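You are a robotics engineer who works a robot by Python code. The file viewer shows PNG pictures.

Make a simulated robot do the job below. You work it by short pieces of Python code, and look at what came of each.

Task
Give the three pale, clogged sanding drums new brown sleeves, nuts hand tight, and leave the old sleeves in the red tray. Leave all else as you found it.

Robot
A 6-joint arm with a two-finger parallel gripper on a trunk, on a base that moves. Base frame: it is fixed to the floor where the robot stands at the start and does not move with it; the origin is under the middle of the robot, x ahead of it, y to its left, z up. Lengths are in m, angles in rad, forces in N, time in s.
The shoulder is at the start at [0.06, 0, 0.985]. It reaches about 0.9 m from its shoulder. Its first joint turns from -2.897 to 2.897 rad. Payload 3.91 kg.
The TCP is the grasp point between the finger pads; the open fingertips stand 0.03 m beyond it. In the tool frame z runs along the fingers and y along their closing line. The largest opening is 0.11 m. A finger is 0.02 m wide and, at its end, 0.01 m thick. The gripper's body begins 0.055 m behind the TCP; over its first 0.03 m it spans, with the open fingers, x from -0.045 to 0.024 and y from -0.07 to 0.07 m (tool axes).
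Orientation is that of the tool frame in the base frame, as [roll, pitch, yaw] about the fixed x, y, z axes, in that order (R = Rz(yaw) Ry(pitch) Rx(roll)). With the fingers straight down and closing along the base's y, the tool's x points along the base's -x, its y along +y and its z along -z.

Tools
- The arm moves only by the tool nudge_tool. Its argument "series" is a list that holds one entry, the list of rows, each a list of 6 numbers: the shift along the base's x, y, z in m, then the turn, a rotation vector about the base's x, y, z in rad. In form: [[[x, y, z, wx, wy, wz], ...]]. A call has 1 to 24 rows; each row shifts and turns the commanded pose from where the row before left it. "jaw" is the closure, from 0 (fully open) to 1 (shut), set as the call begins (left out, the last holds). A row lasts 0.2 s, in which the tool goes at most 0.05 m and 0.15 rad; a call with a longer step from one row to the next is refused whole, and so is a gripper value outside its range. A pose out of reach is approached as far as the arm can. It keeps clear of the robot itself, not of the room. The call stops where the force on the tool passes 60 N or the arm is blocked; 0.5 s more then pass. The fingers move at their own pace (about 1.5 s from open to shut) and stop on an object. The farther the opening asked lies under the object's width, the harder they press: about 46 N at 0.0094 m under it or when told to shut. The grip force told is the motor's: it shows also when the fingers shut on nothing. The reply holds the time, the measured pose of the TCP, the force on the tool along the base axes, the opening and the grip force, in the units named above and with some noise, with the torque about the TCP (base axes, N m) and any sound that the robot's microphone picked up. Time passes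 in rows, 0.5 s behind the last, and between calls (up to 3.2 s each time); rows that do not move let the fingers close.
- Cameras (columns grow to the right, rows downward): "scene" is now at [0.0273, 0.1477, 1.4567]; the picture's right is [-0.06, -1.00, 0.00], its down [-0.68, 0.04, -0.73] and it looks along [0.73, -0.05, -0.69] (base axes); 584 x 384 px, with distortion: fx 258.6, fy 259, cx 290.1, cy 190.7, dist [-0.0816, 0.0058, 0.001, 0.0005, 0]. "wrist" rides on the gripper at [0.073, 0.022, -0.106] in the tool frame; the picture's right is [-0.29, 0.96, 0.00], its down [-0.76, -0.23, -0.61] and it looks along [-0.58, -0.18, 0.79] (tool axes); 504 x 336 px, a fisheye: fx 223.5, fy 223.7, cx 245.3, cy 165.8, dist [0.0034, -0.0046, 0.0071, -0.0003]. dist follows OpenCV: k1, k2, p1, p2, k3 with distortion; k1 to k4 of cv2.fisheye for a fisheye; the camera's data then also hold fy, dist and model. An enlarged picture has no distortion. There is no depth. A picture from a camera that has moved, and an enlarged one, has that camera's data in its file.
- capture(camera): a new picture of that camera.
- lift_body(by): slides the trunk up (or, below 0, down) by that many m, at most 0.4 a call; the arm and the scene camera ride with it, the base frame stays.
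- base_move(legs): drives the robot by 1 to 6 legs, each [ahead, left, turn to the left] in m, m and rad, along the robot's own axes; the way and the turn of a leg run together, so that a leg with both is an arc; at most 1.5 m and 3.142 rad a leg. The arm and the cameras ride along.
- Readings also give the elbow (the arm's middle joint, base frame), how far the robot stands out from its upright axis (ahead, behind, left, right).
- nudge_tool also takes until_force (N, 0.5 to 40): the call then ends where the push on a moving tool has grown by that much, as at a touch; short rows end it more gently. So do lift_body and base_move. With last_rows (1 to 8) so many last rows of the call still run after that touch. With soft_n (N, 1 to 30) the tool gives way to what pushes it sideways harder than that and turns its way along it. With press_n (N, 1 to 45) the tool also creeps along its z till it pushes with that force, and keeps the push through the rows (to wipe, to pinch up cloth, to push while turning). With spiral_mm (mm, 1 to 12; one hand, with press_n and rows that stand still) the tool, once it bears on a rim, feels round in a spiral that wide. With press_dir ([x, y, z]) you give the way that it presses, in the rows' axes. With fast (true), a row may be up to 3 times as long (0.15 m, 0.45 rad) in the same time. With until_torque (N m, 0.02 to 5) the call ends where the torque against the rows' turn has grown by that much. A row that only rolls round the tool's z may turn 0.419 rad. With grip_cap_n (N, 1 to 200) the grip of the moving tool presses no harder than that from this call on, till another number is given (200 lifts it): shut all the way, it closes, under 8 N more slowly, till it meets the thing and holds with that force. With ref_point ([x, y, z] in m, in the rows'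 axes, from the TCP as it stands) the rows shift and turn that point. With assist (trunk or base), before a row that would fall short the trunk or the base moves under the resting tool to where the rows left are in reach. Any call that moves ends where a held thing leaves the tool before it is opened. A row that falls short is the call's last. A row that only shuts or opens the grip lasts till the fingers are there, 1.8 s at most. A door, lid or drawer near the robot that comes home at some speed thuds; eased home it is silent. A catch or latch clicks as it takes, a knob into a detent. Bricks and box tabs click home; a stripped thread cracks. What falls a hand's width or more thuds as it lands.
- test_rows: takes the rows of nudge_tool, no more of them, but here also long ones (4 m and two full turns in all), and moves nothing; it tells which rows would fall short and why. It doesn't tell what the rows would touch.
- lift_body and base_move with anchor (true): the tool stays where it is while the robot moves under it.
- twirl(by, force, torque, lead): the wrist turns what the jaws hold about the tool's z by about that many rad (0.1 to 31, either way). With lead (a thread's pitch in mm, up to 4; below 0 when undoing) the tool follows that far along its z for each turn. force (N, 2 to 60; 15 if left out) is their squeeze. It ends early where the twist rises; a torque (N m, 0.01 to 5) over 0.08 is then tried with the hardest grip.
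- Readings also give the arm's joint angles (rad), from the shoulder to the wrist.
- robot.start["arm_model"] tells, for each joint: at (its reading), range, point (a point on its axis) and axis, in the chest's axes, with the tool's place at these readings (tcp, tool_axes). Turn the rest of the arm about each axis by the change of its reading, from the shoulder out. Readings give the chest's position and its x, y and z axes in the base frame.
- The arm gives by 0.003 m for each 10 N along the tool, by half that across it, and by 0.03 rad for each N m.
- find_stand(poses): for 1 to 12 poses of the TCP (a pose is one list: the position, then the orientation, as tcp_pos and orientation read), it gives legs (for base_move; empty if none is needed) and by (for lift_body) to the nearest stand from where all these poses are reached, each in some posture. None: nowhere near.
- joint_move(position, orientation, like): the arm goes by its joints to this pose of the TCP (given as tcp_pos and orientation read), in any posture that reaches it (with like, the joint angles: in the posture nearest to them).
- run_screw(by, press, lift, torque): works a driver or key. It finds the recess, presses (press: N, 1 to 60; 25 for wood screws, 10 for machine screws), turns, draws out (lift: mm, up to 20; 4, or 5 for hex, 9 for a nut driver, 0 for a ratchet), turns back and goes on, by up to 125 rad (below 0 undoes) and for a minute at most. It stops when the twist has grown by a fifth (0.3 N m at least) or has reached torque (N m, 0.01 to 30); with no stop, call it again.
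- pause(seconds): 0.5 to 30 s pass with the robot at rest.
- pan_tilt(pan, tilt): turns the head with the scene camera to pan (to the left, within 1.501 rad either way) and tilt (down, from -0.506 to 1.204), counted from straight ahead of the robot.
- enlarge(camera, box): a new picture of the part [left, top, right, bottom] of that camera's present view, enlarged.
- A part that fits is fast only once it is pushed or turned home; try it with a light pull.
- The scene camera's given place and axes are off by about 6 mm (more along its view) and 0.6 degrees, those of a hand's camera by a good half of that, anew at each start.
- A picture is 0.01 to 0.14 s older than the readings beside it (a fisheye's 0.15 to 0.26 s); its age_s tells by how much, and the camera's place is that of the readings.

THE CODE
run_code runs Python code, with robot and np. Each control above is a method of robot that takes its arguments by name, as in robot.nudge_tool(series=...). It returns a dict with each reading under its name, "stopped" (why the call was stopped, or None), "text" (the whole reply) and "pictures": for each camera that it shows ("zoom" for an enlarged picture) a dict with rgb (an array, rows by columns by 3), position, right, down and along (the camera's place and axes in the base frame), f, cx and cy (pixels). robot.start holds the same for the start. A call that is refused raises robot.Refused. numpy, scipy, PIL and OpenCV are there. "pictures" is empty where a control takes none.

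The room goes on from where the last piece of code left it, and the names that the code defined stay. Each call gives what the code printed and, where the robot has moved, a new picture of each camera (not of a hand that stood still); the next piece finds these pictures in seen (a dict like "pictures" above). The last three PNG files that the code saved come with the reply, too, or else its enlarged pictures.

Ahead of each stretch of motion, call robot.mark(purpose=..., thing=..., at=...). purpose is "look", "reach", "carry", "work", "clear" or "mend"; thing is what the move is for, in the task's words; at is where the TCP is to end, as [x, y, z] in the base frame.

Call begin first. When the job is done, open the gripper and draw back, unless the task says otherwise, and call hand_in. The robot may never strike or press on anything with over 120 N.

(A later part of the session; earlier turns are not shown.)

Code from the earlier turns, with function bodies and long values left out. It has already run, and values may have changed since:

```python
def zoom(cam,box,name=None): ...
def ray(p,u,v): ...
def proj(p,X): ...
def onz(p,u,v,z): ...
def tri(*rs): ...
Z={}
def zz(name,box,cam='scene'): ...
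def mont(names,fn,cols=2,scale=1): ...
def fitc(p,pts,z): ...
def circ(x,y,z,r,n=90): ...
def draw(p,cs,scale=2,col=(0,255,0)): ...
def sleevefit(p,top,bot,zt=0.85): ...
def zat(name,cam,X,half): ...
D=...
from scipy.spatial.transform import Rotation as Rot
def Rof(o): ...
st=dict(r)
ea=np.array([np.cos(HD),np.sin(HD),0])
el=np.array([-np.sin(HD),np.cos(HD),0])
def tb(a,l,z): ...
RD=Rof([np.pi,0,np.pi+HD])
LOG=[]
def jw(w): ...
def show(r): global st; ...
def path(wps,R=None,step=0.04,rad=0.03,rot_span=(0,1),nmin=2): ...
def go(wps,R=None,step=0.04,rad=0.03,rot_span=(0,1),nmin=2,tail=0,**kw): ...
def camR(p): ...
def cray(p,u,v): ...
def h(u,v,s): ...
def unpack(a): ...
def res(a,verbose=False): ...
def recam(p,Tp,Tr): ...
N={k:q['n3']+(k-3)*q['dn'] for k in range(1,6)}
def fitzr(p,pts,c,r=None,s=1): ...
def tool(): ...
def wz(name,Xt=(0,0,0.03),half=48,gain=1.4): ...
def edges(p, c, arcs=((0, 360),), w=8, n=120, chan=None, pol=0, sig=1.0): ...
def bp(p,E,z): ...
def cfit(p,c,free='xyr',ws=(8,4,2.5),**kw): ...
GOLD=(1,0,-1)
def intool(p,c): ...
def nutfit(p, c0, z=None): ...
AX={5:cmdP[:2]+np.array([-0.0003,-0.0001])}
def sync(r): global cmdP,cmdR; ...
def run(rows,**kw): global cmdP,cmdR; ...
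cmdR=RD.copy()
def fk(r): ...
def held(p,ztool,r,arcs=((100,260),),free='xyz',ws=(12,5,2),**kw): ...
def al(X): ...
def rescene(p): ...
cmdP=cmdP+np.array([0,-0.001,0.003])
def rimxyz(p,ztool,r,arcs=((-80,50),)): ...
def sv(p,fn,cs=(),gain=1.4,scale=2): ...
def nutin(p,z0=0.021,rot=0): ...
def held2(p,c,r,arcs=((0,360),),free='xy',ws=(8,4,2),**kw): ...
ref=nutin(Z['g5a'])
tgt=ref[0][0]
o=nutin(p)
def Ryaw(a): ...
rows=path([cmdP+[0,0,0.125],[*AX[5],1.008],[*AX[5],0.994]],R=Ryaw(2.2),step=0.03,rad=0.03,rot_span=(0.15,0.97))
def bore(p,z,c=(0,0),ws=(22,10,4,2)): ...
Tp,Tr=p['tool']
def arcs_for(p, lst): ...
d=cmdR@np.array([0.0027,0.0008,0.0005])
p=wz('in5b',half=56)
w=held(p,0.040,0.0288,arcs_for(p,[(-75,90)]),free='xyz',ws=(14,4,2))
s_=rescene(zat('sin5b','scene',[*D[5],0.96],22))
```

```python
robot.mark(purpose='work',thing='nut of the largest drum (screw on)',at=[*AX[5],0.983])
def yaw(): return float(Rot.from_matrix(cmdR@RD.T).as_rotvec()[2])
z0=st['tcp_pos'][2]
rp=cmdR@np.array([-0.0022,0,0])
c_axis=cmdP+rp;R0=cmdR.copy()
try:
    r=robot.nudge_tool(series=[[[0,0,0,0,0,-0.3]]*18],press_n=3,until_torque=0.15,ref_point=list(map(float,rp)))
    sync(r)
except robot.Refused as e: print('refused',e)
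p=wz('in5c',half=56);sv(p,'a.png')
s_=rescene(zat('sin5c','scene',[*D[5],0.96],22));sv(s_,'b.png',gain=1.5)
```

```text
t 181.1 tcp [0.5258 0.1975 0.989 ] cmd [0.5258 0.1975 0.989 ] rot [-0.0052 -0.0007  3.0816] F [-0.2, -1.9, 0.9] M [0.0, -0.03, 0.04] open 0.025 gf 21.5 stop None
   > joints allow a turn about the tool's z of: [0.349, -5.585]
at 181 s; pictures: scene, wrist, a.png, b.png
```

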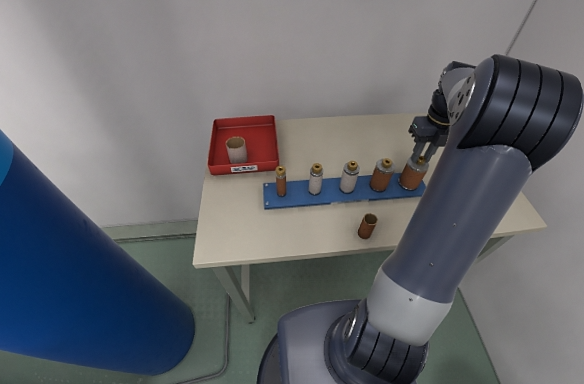

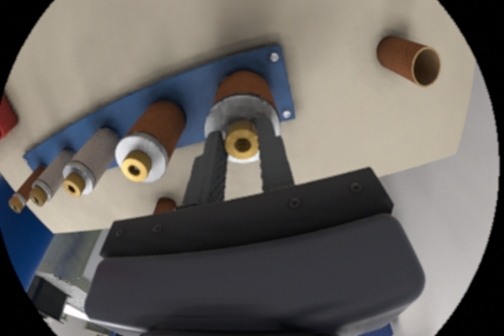

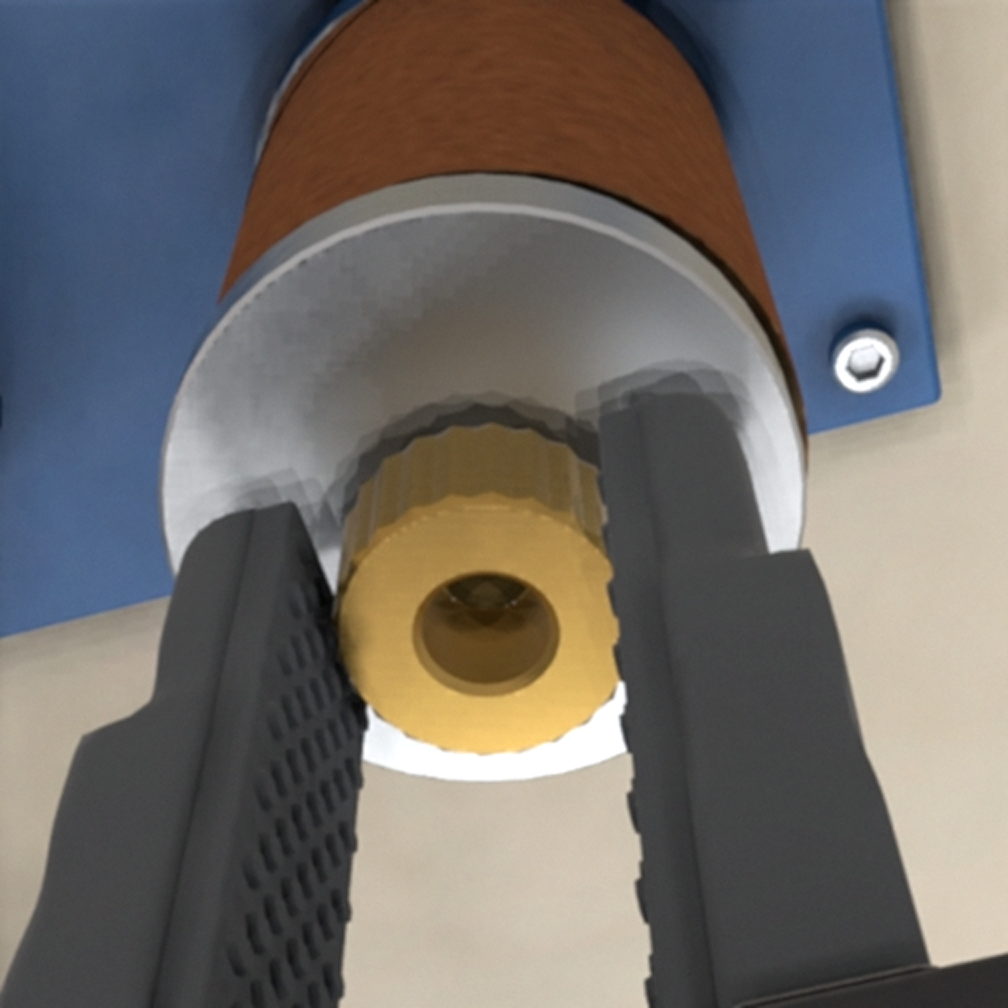

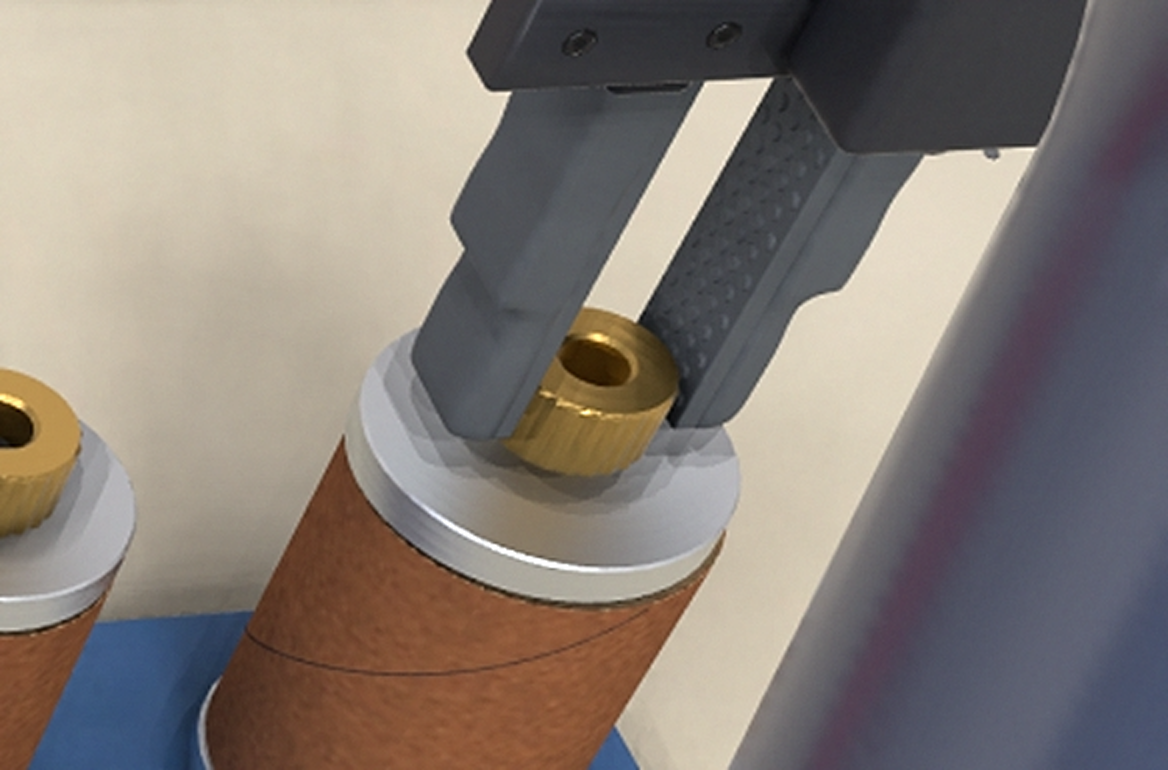

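```python
LEAD=0.0015/(2*np.pi)
def rollrows(ang,shift=(0,0,0),mx=0.41):
    for n in range(2,40):
        w=np.minimum(1,np.minimum(np.arange(1,n+1)/1.6,np.arange(n,0,-1)/1.8));w=w/w.sum()
        if w.max()*abs(ang)<=mx: break
    return [[*map(float,np.array(shift)*k),0,0,float(ang*k)] for k in w]
def wind(ang,shift=(0,0,0)):
    return run([[0]*6]+rollrows(ang,shift),jaw=jw(0.034))
def turn(ang,cap=20,**kw):
    r=run([[0]*6]*3,jaw=1.0,grip_cap_n=cap)
    return run(rollrows(ang,(0,0,ang*LEAD)),**kw)
cmdR=Ryaw(2.2026-5.4)
sh=cmdR@np.array([-0.0022,0,0])+[0,-0.0003,0.0003]
r=wind(5.4,sh)
p=wz('in5d',half=48);o=held(p,0.021,0.0124,arcs_for(p,[(95,265)]),free='xyz',chan=GOLD,pol=-1,ws=(14,6,3));print(o,bore(p,0.0215,ws=(12,5,3,2)))
sv(p,'a.png')
```

```text
t 184.7 tcp [0.5245 0.1967 0.9883] cmd [0.524  0.196  0.9893] rot [0.0018 0.0036 2.2016] F [-0.1, 0.5, -0.5] M [0.02, 0.0, 0.0] open 0.0341 gf 0.0 stop None
   > joints allow a turn about the tool's z of: [5.585, -0.175]
(array([-0.0014,  0.0003,  0.0217]), np.float64(0.0124), (0.047, 57)) (array([-0.0009,  0.0005,  0.0215]), np.float64(0.00547116627342214), (0.052, 120))
at 185 s; pictures: scene, wrist, a.png
```

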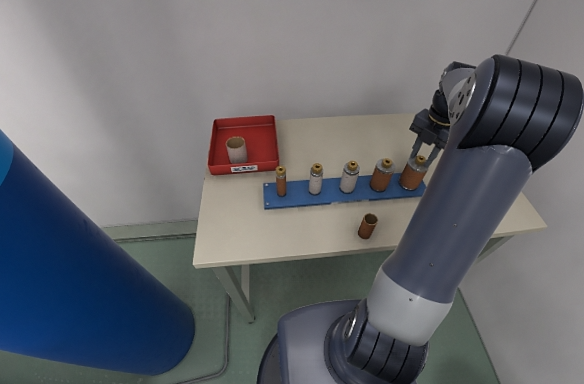

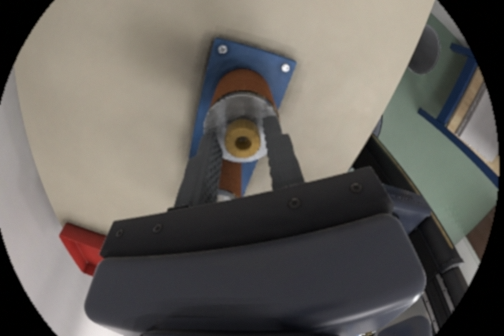

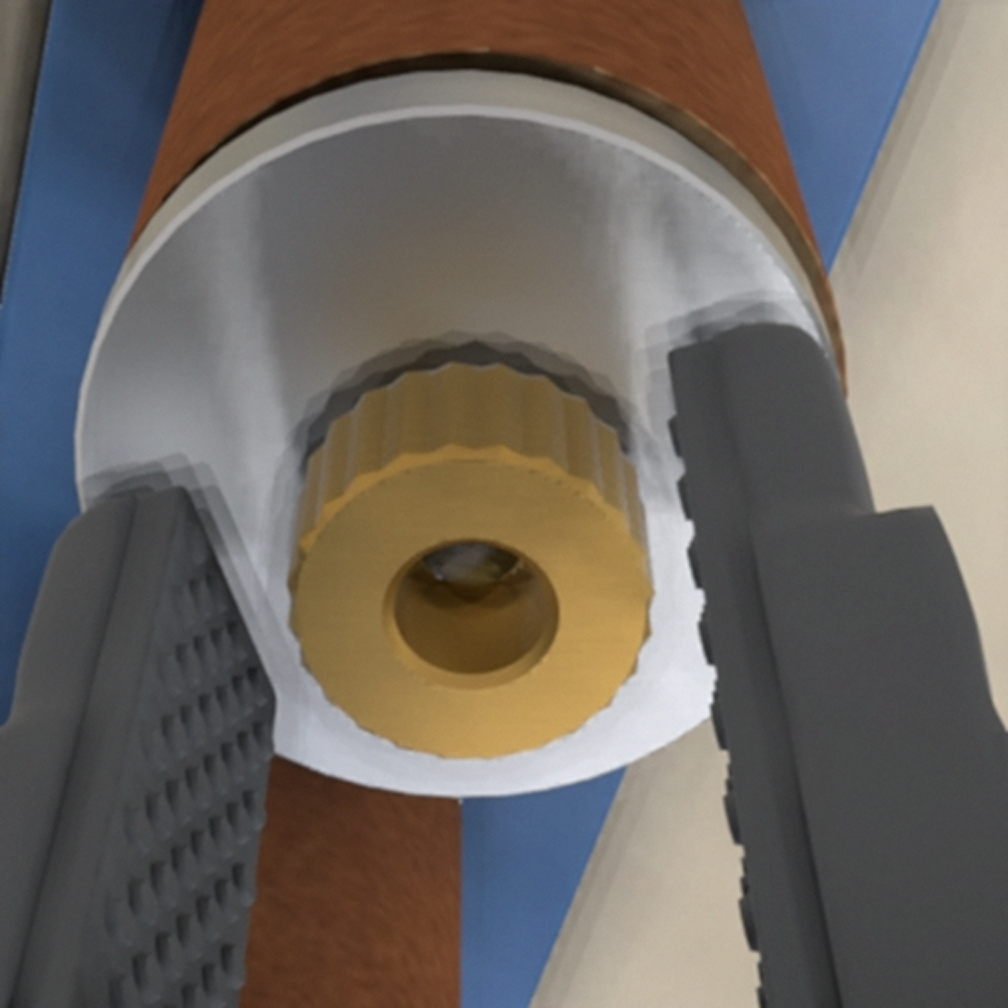

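```python
def turn(ang,cap=20,shift=(0,0,0),**kw):
    r=run([[*map(float,shift),0,0,0]]+[[0]*6]*2,jaw=1.0,grip_cap_n=cap)
    return run(rollrows(ang,(0,0,ang*LEAD))+[[0]*6]*2,**kw)
def meanF(r):
    return np.array(r.get('mean force',r['wrist_force']),float)
tot=5.4
sh=cmdR@np.array([-0.0014,0.0002,0])
for i in range(4):
    j0=st['joint angles'][6]
    r=turn(-5.4,shift=sh,until_torque=0.1);sh=np.zeros(3)
    a=abs(r['joint angles'][6]-j0);tot+=a;print('turned',a,'total',tot)
    if r['stopped']: break
    F=meanF(r)
    if i==2: break
    wind(5.4,np.r_[F[:2]*0.00015,F[2]*0.0002])
p=wz('in5e',half=48);sv(p,'a.png')
s_=rescene(zat('sin5e','scene',[*D[5],0.96],22));sv(s_,'b.png',gain=1.5)
```

```text
t 185.6 tcp [0.5253 0.1961 0.9883] cmd [0.5226 0.1962 0.9893] rot [0.0014 0.006  2.2036] F [-2.0, 0.0, 1.8] M [0.04, 0.03, 0.0] open 0.0247 gf 17.4 stop None
   > mean force: [-0.49, -0.89, 1.01]
   > joints allow a turn about the tool's z of: [5.585, -0.175]
t 188.9 tcp [0.5233 0.1965 0.9866] cmd [0.5226 0.1962 0.988 ] rot [-0.0131  0.005   3.0785] F [4.3, -3.3, 2.2] M [0.01, -0.04, 0.02] open 0.0246 gf 17.2 stop None
   > mean force: [4.14, -3.02, 1.76]
   > joints allow a turn about the tool's z of: [0.349, -5.585]
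turned 5.41 total 10.81
t 193.0 tcp [0.5231 0.1967 0.9861] cmd [0.5232 0.1957 0.9884] rot [0.0024 0.0075 2.2026] F [-0.8, 0.4, -0.7] M [-0.03, 0.01, 0.01] open 0.0335 gf 0.1 stop None
   > joints allow a turn about the tool's z of: [5.585, -0.175]
t 194.1 tcp [0.5237 0.1959 0.985 ] cmd [0.5232 0.1957 0.9884] rot [-0.0028  0.0015  2.1956] F [-0.1, -3.5, 0.9] M [0.03, 0.02, -0.01] open 0.0245 gf 16.3 stop None
   > mean force: [0.07, -1.57, 0.51]
   > joints allow a turn about the tool's z of: [5.585, -0.175]
t 197.4 tcp [0.5245 0.1969 0.9844] cmd [0.5232 0.1957 0.9871] rot [-0.0075  0.0052  3.0776] F [2.5, -2.0, -0.9] M [0.05, -0.01, -0.02] open 0.0246 gf 16.5 stop None
   > mean force: [3.04, -2.25, -0.19]
   > joints allow a turn about the tool's z of: [0.349, -5.585]
turned 5.4079999999999995 total 16.218
t 201.1 tcp [0.5236 0.1957 0.9852] cmd [0.5237 0.1954 0.987 ] rot [-0.0081 -0.0035  2.2006] F [-0.7, -0.2, 0.1] M [0.02, 0.01, 0.01] open 0.0335 gf 0.0 stop None
   > joints allow a turn about the tool's z of: [5.585, -0.175]
t 202.5 tcp [0.5241 0.1958 0.9851] cmd [0.5237 0.1954 0.987 ] rot [-0.0069  0.0032  2.2036] F [1.8, 0.5, 1.7] M [-0.01, -0.02, 0.0] open 0.025 gf 16.6 stop None
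   > mean force: [0.6, 0.22, 0.83]
   > joints allow a turn about the tool's z of: [5.585, -0.175]
t 205.8 tcp [0.5247 0.196  0.9847] cmd [0.5237 0.1954 0.9857] rot [-0.0052 -0.0007  3.0826] F [1.9, -1.1, 0.9] M [-0.01, -0.08, 0.05] open 0.0249 gf 17.0 stop None
   > mean force: [3.4, -0.76, 1.49]
   > joints allow a turn about the tool's z of: [0.349, -5.585]
turned 5.4 total 21.618000000000002
at 206 s; pictures: scene, wrist, a.png, b.png
```

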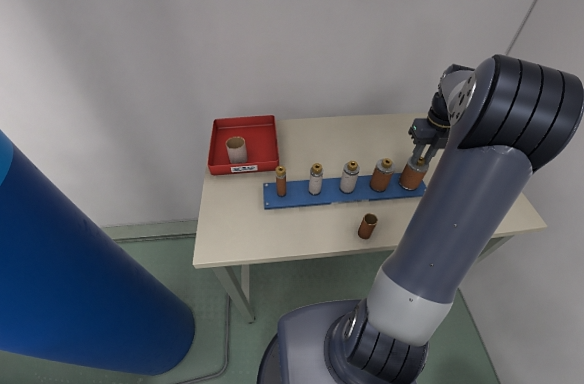

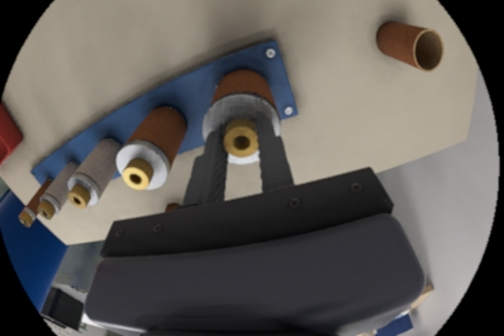

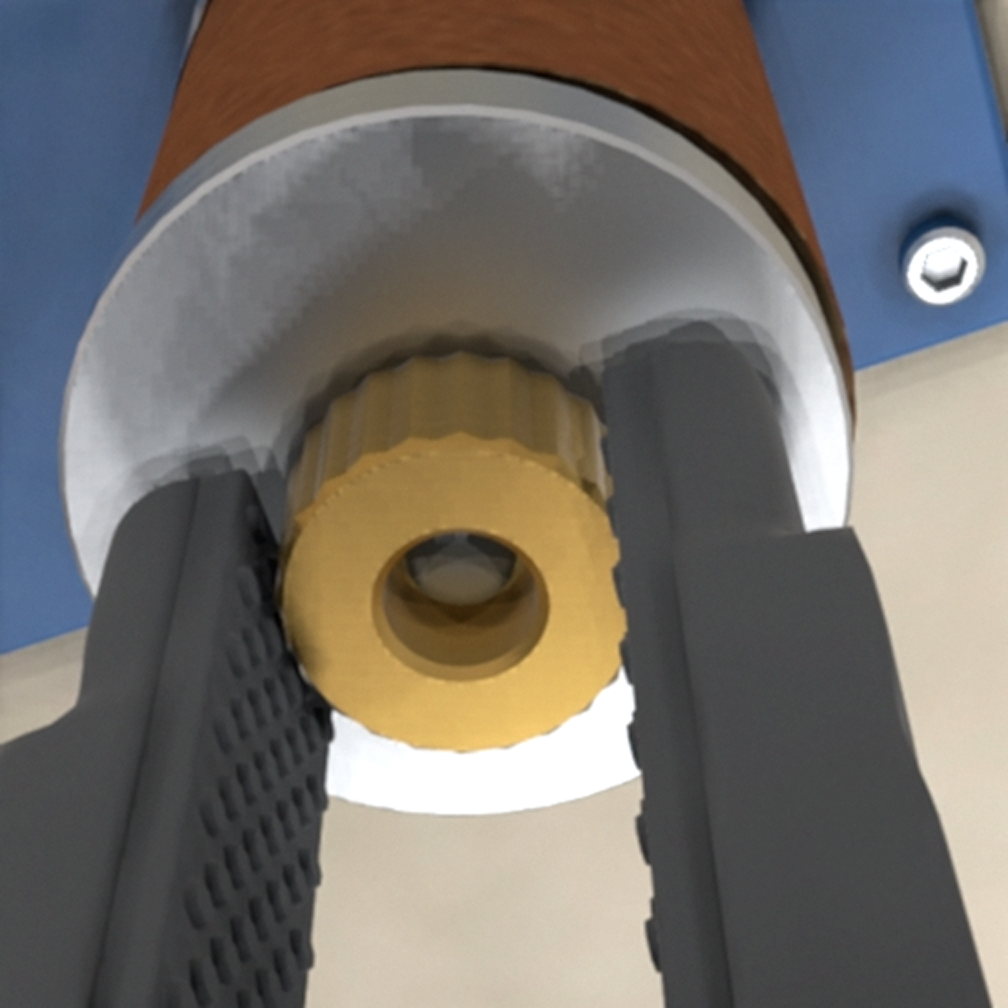

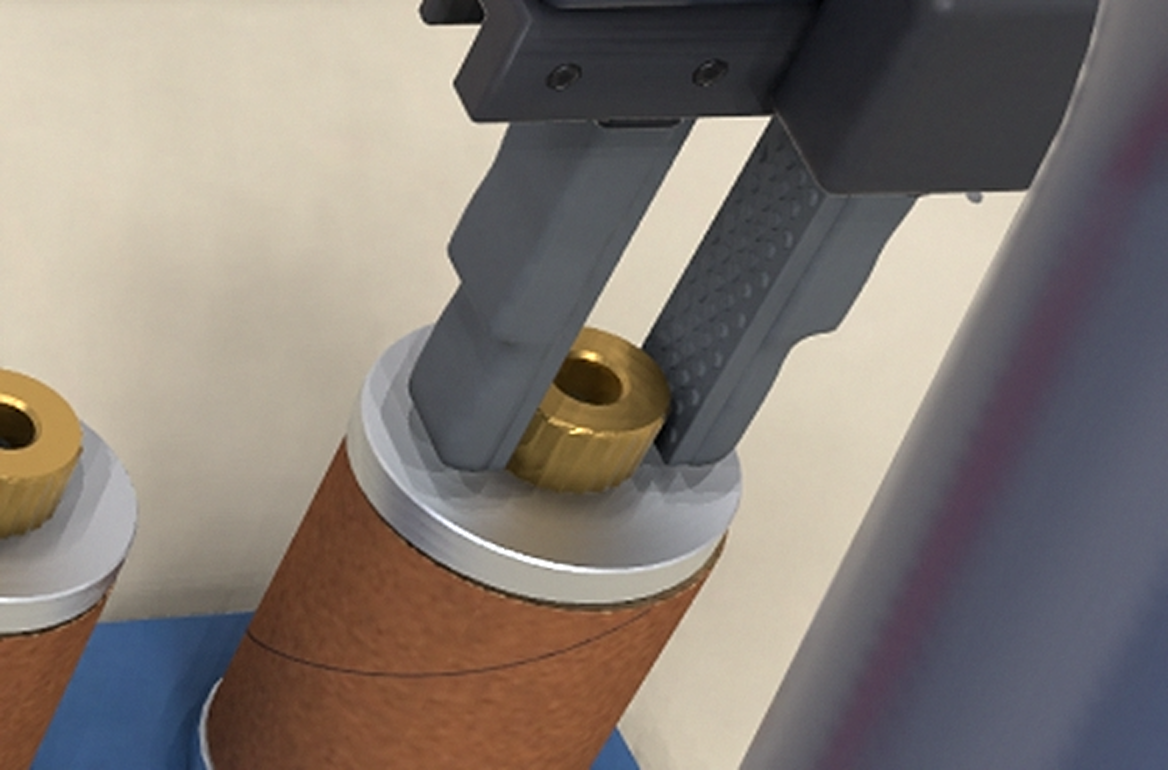

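```python
F=meanF(st)
wind(3.0,np.r_[F[:2]*0.00015,0.0003])
r=run([[0]*6]*3,jaw=1.0,grip_cap_n=45)
j0=st['joint angles'][6]
r=run([[0,0,-0.12*LEAD,0,0,-0.12]]*24,until_torque=0.15)
print('turned',r['joint angles'][6]-j0)
```

```text
t 208.5 tcp [0.5234 0.1967 0.983 ] cmd [0.5242 0.1952 0.986 ] rot [ 0.0022  0.0014 -0.1994] F [0.7, 0.2, 0.8] M [-0.02, 0.01, 0.04] open 0.0339 gf 0.1 stop None
   > joints allow a turn about the tool's z of: [3.316, -2.618]
t 209.7 tcp [0.5243 0.1962 0.9836] cmd [0.5242 0.1952 0.986 ] rot [ 0.0005  0.0003 -0.1994] F [1.8, -1.9, 0.0] M [-0.06, -0.04, -0.02] open 0.0244 gf 46.1 stop None
   > mean force: [1.0, -1.46, -0.09]
   > joints allow a turn about the tool's z of: [3.316, -2.618]
t 211.7 tcp [0.5239 0.1961 0.9835] cmd [0.5242 0.1952 0.9854] rot [ 0.001  -0.0019 -0.9266] F [0.1, 0.7, -0.6] M [0.01, -0.02, -0.09] open 0.0244 gf 46.1 stop stopped in row 8: the torque grew by the amount asked; the commanded pose is now the measured one
   > joints allow a turn about the tool's z of: [2.618, -3.316]
   > stopped in row 8: the torque grew by the amount asked; the commanded pose is now the measured one
turned 0.7290000000000001
at 212 s; pictures: scene, wrist
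```

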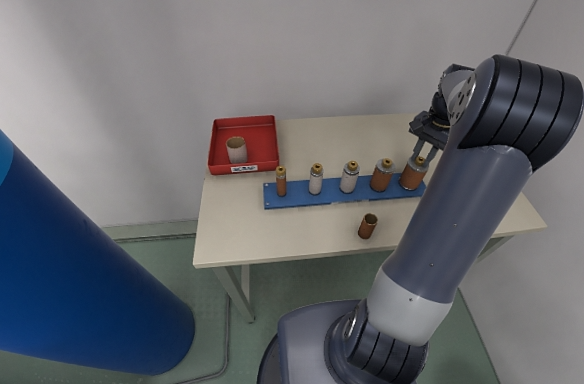

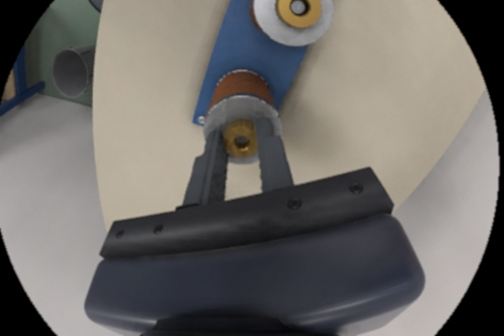

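```python
cmdP=np.array([0.524,0.196,0.9835])
for i in range(8):
    r=run([[0,0,0,0,0,-0.04]]*2+[[0]*6]*2,until_torque=0.45)
    print('   j6',r['joint angles'][6],'Mz',r['moment'][2])
    if r['stopped'] or r['moment'][2]>0.3: break
```

```text
t 212.9 tcp [0.5239 0.1961 0.9835] cmd [0.524  0.196  0.9835] rot [ 0.0008 -0.0009 -0.9966] F [0.7, 1.2, 0.0] M [-0.17, 0.15, 0.19] open 0.0244 gf 46.2 stop None
   > mean force: [0.61, 0.99, 0.23]
   > joints allow a turn about the tool's z of: [2.443, -3.491]
   j6 0.463 Mz 0.19
t 213.8 tcp [0.5239 0.1962 0.9834] cmd [0.524  0.196  0.9835] rot [-0.0006 -0.0001 -1.0686] F [0.2, -3.3, 0.9] M [0.12, -0.14, 0.36] open 0.0244 gf 46.0 stop None
   > mean force: [-0.57, -2.83, 0.15]
   > joints allow a turn about the tool's z of: [2.443, -3.491]
   j6 0.538 Mz 0.36
at 214 s; pictures: scene, wrist
```

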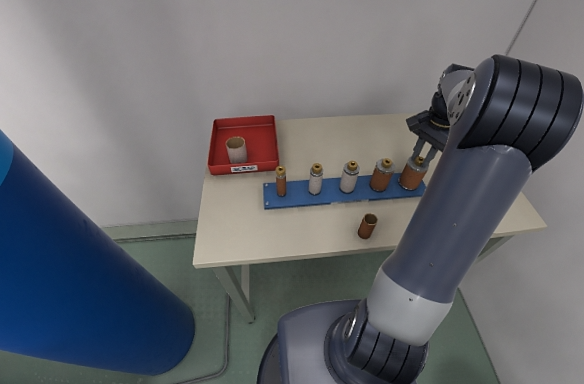

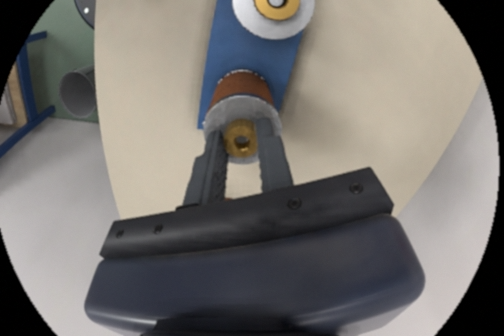

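```python
p=wz('tt1',half=30)
r=run([[0,0,0,0,0,-0.04]]*2+[[0]*6]*2,until_torque=0.4)
print('   j6',r['joint angles'][6],'Mz',r['moment'][2])
p=wz('tt2',half=30);
for n in('tt1','tt2'): Z[n+'o']=dict(rgb=np.clip(Z[n]['rgb']*1.6,0,255).astype(np.uint8))
mont(['tt1o','tt2o'],'a.png',2,1.5)
```

```text
t 215.1 tcp [0.5239 0.1962 0.9834] cmd [0.524  0.196  0.9835] rot [-0.0031  0.004  -1.1486] F [-1.1, -0.8, 0.6] M [-0.16, 0.19, 0.34] open 0.0244 gf 46.2 stop None
   > mean force: [-0.69, -0.19, -0.12]
   > joints allow a turn about the tool's z of: [2.269, -3.491]
   j6 0.618 Mz 0.34
at 215 s; pictures: scene, wrist, a.png
```

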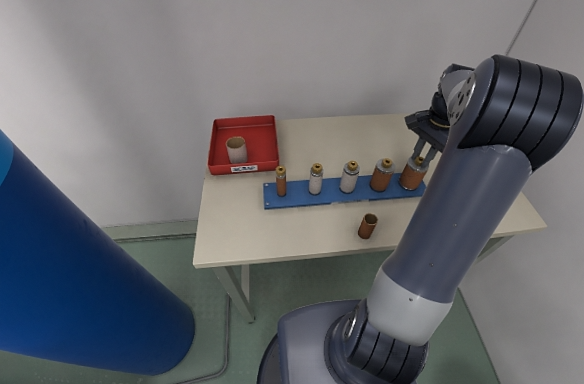

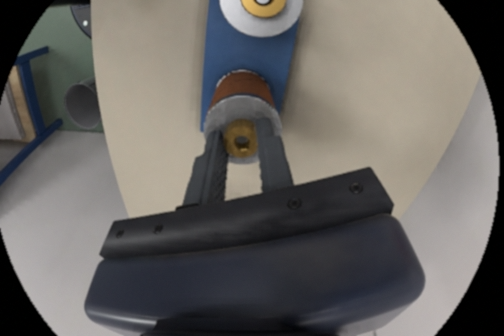

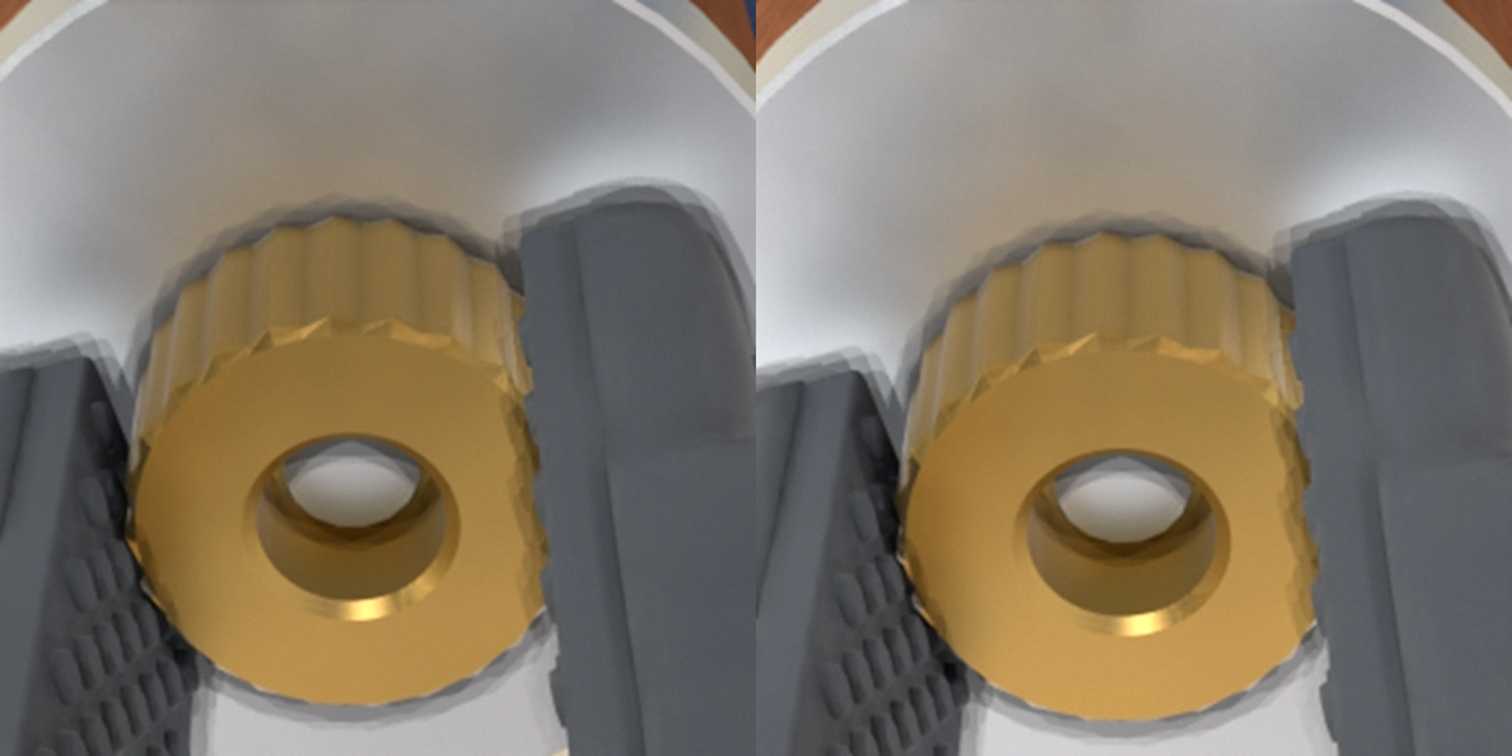

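```python
def Ryaw(a): return Rot.from_rotvec([0,0,a]).as_matrix()@RD
def level(a):   # aim orientation for a given yaw
    return Ryaw(a)
cmdR=Ryaw(-1.15)
AX[3]=N[3][:2]+[0.0003,0.0007]
robot.mark(purpose='reach',thing='nut of the middle pale drum',at=[*AX[3],0.9835])
rows=[[0]*6]*2+path([cmdP+[0,0,0.04],[*AX[3],1.022],[*AX[3],0.984]],R=Ryaw(-2.98),step=0.035,rad=0.022,rot_span=(0.02,0.98))
print(len(rows),robot.test_rows(series=[rows[:24]])['text'])
r=run(rows+[[0]*6],jaw=jw(0.044));print(r['joint angles'])
def nutfree(p,z0=0.021):
    o=held(p,z0,0.0124,arcs_for(p,[(95,265)]),free='xyz',chan=GOLD,pol=-1,ws=(25,10,5,3))
    b=held2(p,o[0],0.0055,free='xyr',ws=(5,3,2))
    return o,b
p=wz('a3');o=nutfree(p);print(o);Tp,Tr=tool();sv(p,'a.png',[(*(Tp+Tr@o[0][0]),0.0124)])
s_=rescene(zat('done5','scene',[*D[5],0.93],24));sv(s_,'b.png',gain=1.4)
```

```text
17 every row is in reach
t 219.5 tcp [0.4047 0.3447 0.9824] cmd [0.4066 0.3448 0.984 ] rot [-0.0078  0.0042 -2.9866] F [-0.4, -0.2, 0.7] M [0.0, -0.02, 0.01] open 0.0441 gf 0.0 stop None
   > joints allow a turn about the tool's z of: [0.0, -5.76]
[0.136, 0.387, 0.0, 1.538, 0.005, 1.22, 2.852]
((array([ 0.0023, -0.002 ,  0.0204]), np.float64(0.0124), (0.046, 57)), (array([ 0.0023, -0.002 ,  0.0204]), np.float64(0.00530098276649662), (0.031, 120)))
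at 219 s; pictures: scene, wrist, a.png, b.png
```

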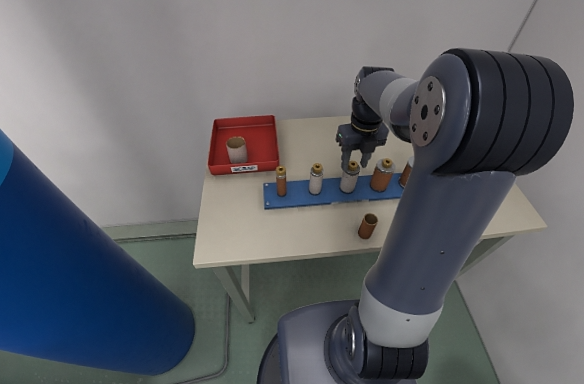

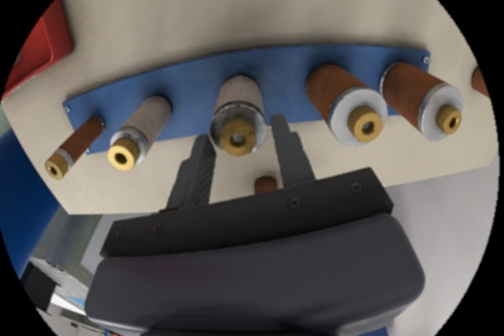

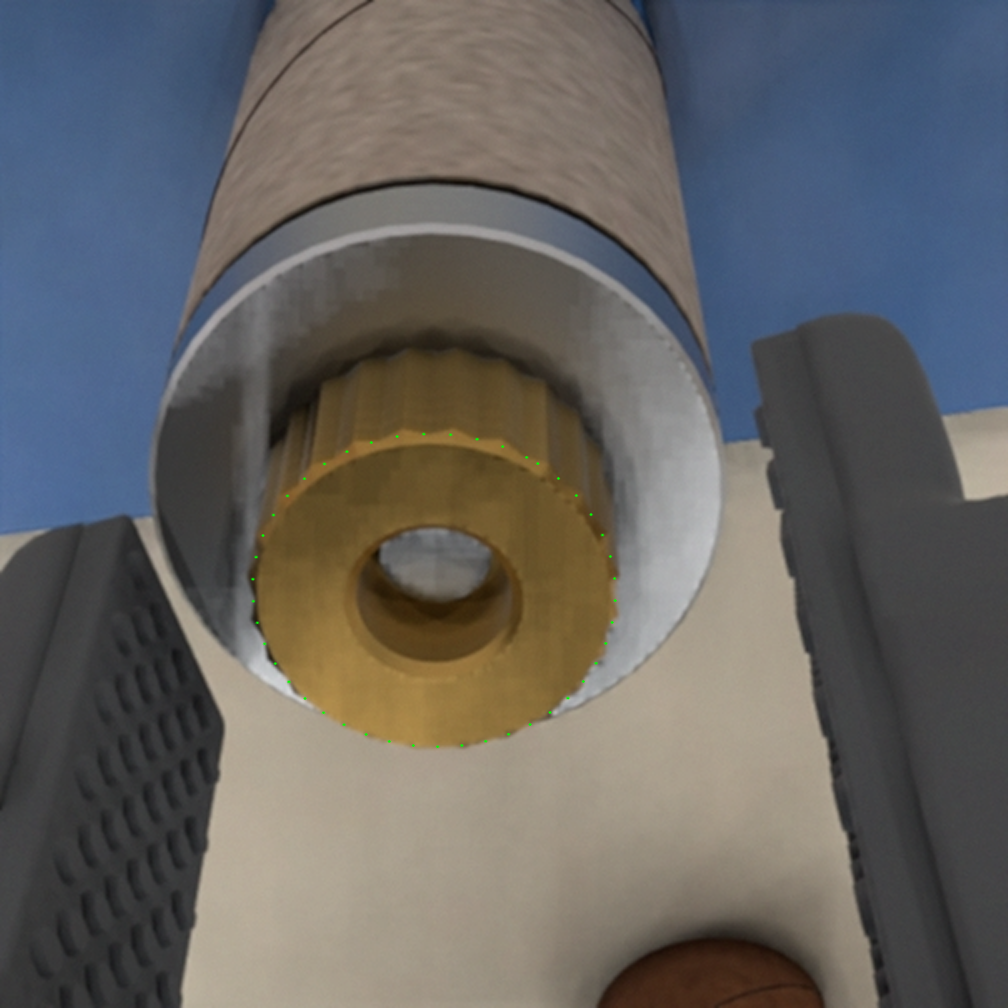

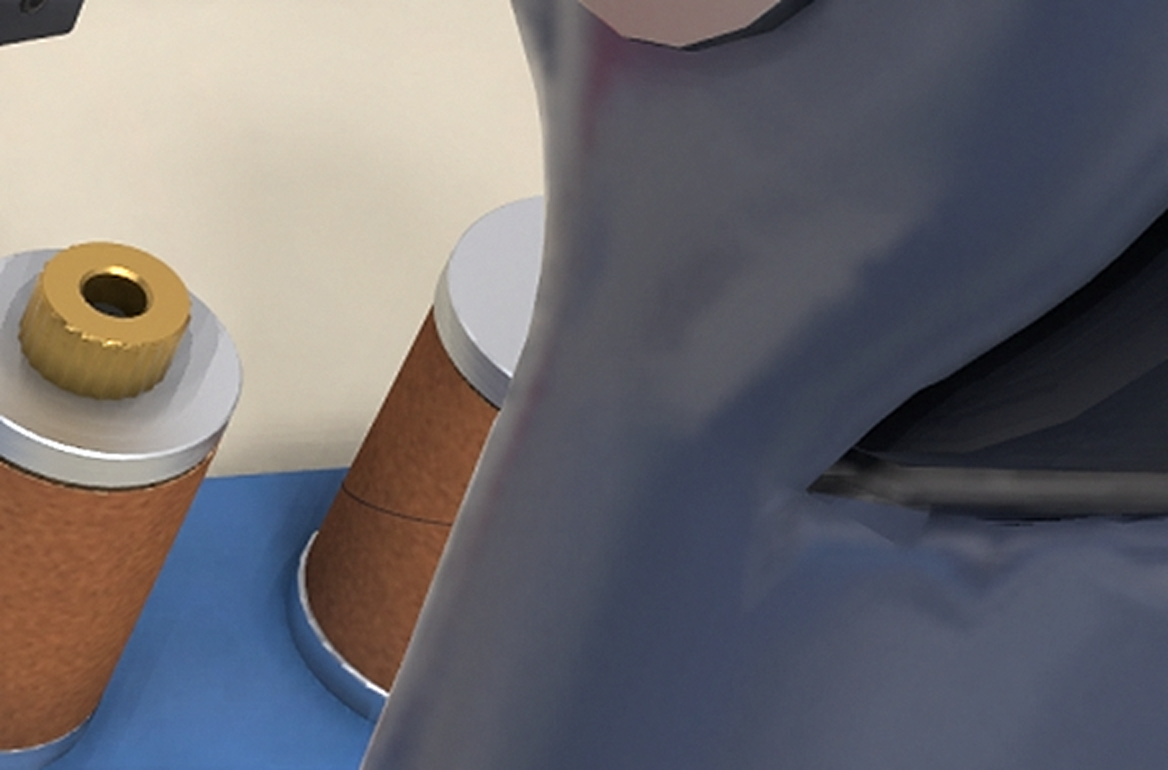

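```python
robot.mark(purpose='work',thing='nut of the middle pale drum (undo)',at=[*AX[3],0.99])
d=cmdR@np.array([0.0019,-0.0022,-0.0003])
r=run([[*d/2,0,0,0]]*2+[[0]*6]*3,jaw=1.0,grip_cap_n=45)
J0=r['joint angles'][6]
for a in (0.06,0.08,0.16):
    r=run([[0,0,0,0,0,a/2]]*2,until_torque=0.9);print('   turned',round(J0-r['joint angles'][6],3),'Mz',r['moment'])
```

```text
t 220.5 tcp [0.4063 0.3472 0.9841] cmd [0.4063 0.3476 0.9843] rot [-0.0081 -0.     -2.9866] F [0.6, -3.1, 1.7] M [0.1, 0.07, 0.01] open 0.0245 gf 46.1 stop None
   > mean force: [0.36, -2.83, 1.61]
   > joints allow a turn about the tool's z of: [0.0, -5.76]
t 221.2 tcp [0.4067 0.3477 0.9841] cmd [0.4063 0.3476 0.9843] rot [-0.0081 -0.0065 -2.9386] F [1.4, -3.0, -0.2] M [-0.08, -0.05, -0.14] open 0.0245 gf 46.3 stop None
   > joints allow a turn about the tool's z of: [0.175, -5.76]
   turned 0.046 Mz [-0.08, -0.05, -0.14]
t 221.8 tcp [0.4059 0.347  0.9837] cmd [0.4063 0.3476 0.9843] rot [-0.0003 -0.0077 -2.8536] F [0.0, -2.0, -0.3] M [-0.06, 0.01, -0.16] open 0.0241 gf 45.8 stop None
   > joints allow a turn about the tool's z of: [0.175, -5.585]
   turned 0.128 Mz [-0.06, 0.01, -0.16]
t 222.5 tcp [0.406  0.347  0.9838] cmd [0.4063 0.3476 0.9843] rot [-0.0016 -0.0076 -2.6956] F [2.9, -3.6, -0.4] M [0.06, 0.06, -0.07] open 0.0241 gf 46.4 stop None
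   > joints allow a turn about the tool's z of: [0.349, -5.585]
   turned 0.285 Mz [0.06, 0.06, -0.07]
at 222 s; pictures: scene, wrist
```

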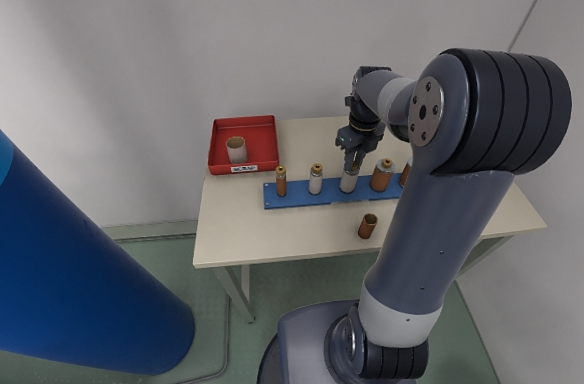

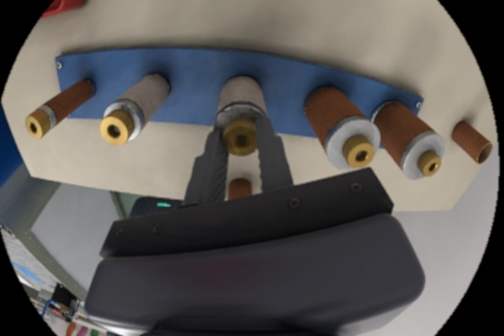

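```python
_show=show
def show(r):
    global st
    st=r;LOG.append((cmdP.copy(),cmdR.copy(),{k:v for k,v in r.items() if k!='pictures'}))
    x=Rof(r['orientation']);
    print('t',r['t'],'tcp',np.array(r['tcp_pos']),'cmd',cmdP,'tilt',np.round(x[:2,2],3),'j6',r['joint angles'][6],'F',r.get('mean force',r['wrist_force']),'M',r['moment'],'open',r['opening'],'gf',r['grasp_force'],'stop',(r['stopped'] or '')[:70])
    known=('t:','tcp_pos','orientation','wrist_force','moment','opening','grasp_force','joint angles','elbow','trunk travel','robot x','stands out','chest ','head pan','mean force','joints allow','stopped in row')
    for l in r['text'].split('\n'):
        if not l.startswith(known): print('   >',l)
F=meanF(st)
r=run(rollrows(5.42,(F[0]*0.00012,F[1]*0.00012,5.42*LEAD))+[[0]*6]*2,grip_cap_n=20)
for i in range(3):
    F=meanF(r)
    wind(-5.72,np.r_[F[:2]*0.0001,F[2]*0.0002])
    r=turn(5.72,until_torque=0.3)
    if r['stopped']: break
AX[3]=cmdP[:2].copy()
r=run([[0,0,0.0015,0,0,0]]*5+[[0]*6]*2,until_force=5)
p=wz('t3',half=48);sv(p,'a.png')
s_=rescene(zat('st3','scene',[*D[3],0.96],22));sv(s_,'b.png',gain=1.4)
```

```text
t 225.9 tcp [0.4072 0.3459 0.9859] cmd [0.4066 0.3472 0.9856] tilt [-0.004 -0.002] j6 -2.859 F [2.11, -0.85, 0.12] M [0.03, 0.01, 0.03] open 0.0246 gf 20.6 stop 
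t 229.8 tcp [0.4054 0.3476 0.9861] cmd [0.4069 0.3471 0.9856] tilt [-0.003 -0.005] j6 2.875 F [0.4, -0.3, 0.5] M [-0.04, 0.01, -0.01] open 0.0337 gf 0.0 stop 
t 231.1 tcp [0.4059 0.3467 0.985 ] cmd [0.4069 0.3471 0.9856] tilt [-0.005 -0.008] j6 2.868 F [1.32, -0.52, 0.02] M [0.01, -0.02, 0.0] open 0.0248 gf 16.9 stop 
t 234.6 tcp [0.4056 0.3472 0.9856] cmd [0.4069 0.3471 0.987 ] tilt [-0.003 -0.   ] j6 -2.862 F [3.11, 0.11, -0.48] M [0.03, -0.02, -0.04] open 0.0248 gf 17.2 stop 
t 238.5 tcp [0.4067 0.3486 0.9882] cmd [0.4072 0.3471 0.9869] tilt [0.001 0.   ] j6 2.869 F [-0.5, 0.4, 0.2] M [0.0, -0.04, 0.0] open 0.0333 gf 0.1 stop 
t 239.9 tcp [0.4057 0.3472 0.9864] cmd [0.4072 0.3471 0.9869] tilt [-0.002 -0.004] j6 2.869 F [1.19, -0.28, -0.18] M [0.02, -0.01, -0.04] open 0.0248 gf 16.7 stop 
t 243.4 tcp [0.4049 0.3472 0.9874] cmd [0.4072 0.3471 0.9883] tilt [-0.002 -0.002] j6 -2.854 F [2.38, 0.04, 1.01] M [0.07, -0.01, 0.03] open 0.0248 gf 17.0 stop 
t 247.3 tcp [0.4048 0.3475 0.9876] cmd [0.4074 0.3471 0.9885] tilt [-0.003 -0.002] j6 2.869 F [0.6, 0.2, -0.5] M [0.04, 0.0, 0.0] open 0.0337 gf 0.1 stop 
t 248.7 tcp [0.4046 0.3469 0.9879] cmd [0.4074 0.3471 0.9885] tilt [-0.005 -0.006] j6 2.866 F [-0.25, -0.96, 0.21] M [-0.06, 0.03, 0.01] open 0.0248 gf 16.7 stop 
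t 252.2 tcp [0.4053 0.3478 0.9894] cmd [0.4074 0.3471 0.9898] tilt [-0.001 -0.005] j6 -2.854 F [0.7, -0.93, -0.21] M [-0.02, -0.06, -0.01] open 0.0243 gf 18.0 stop 
t 253.8 tcp [0.4053 0.348  0.9985] cmd [0.4074 0.3471 0.9973] tilt [-0.003 -0.003] j6 -2.85 F [0.05, 0.25, -0.55] M [-0.04, -0.01, -0.03] open 0.0243 gf 18.1 stop
at 254 s; pictures: scene, wrist, a.png, b.png
```

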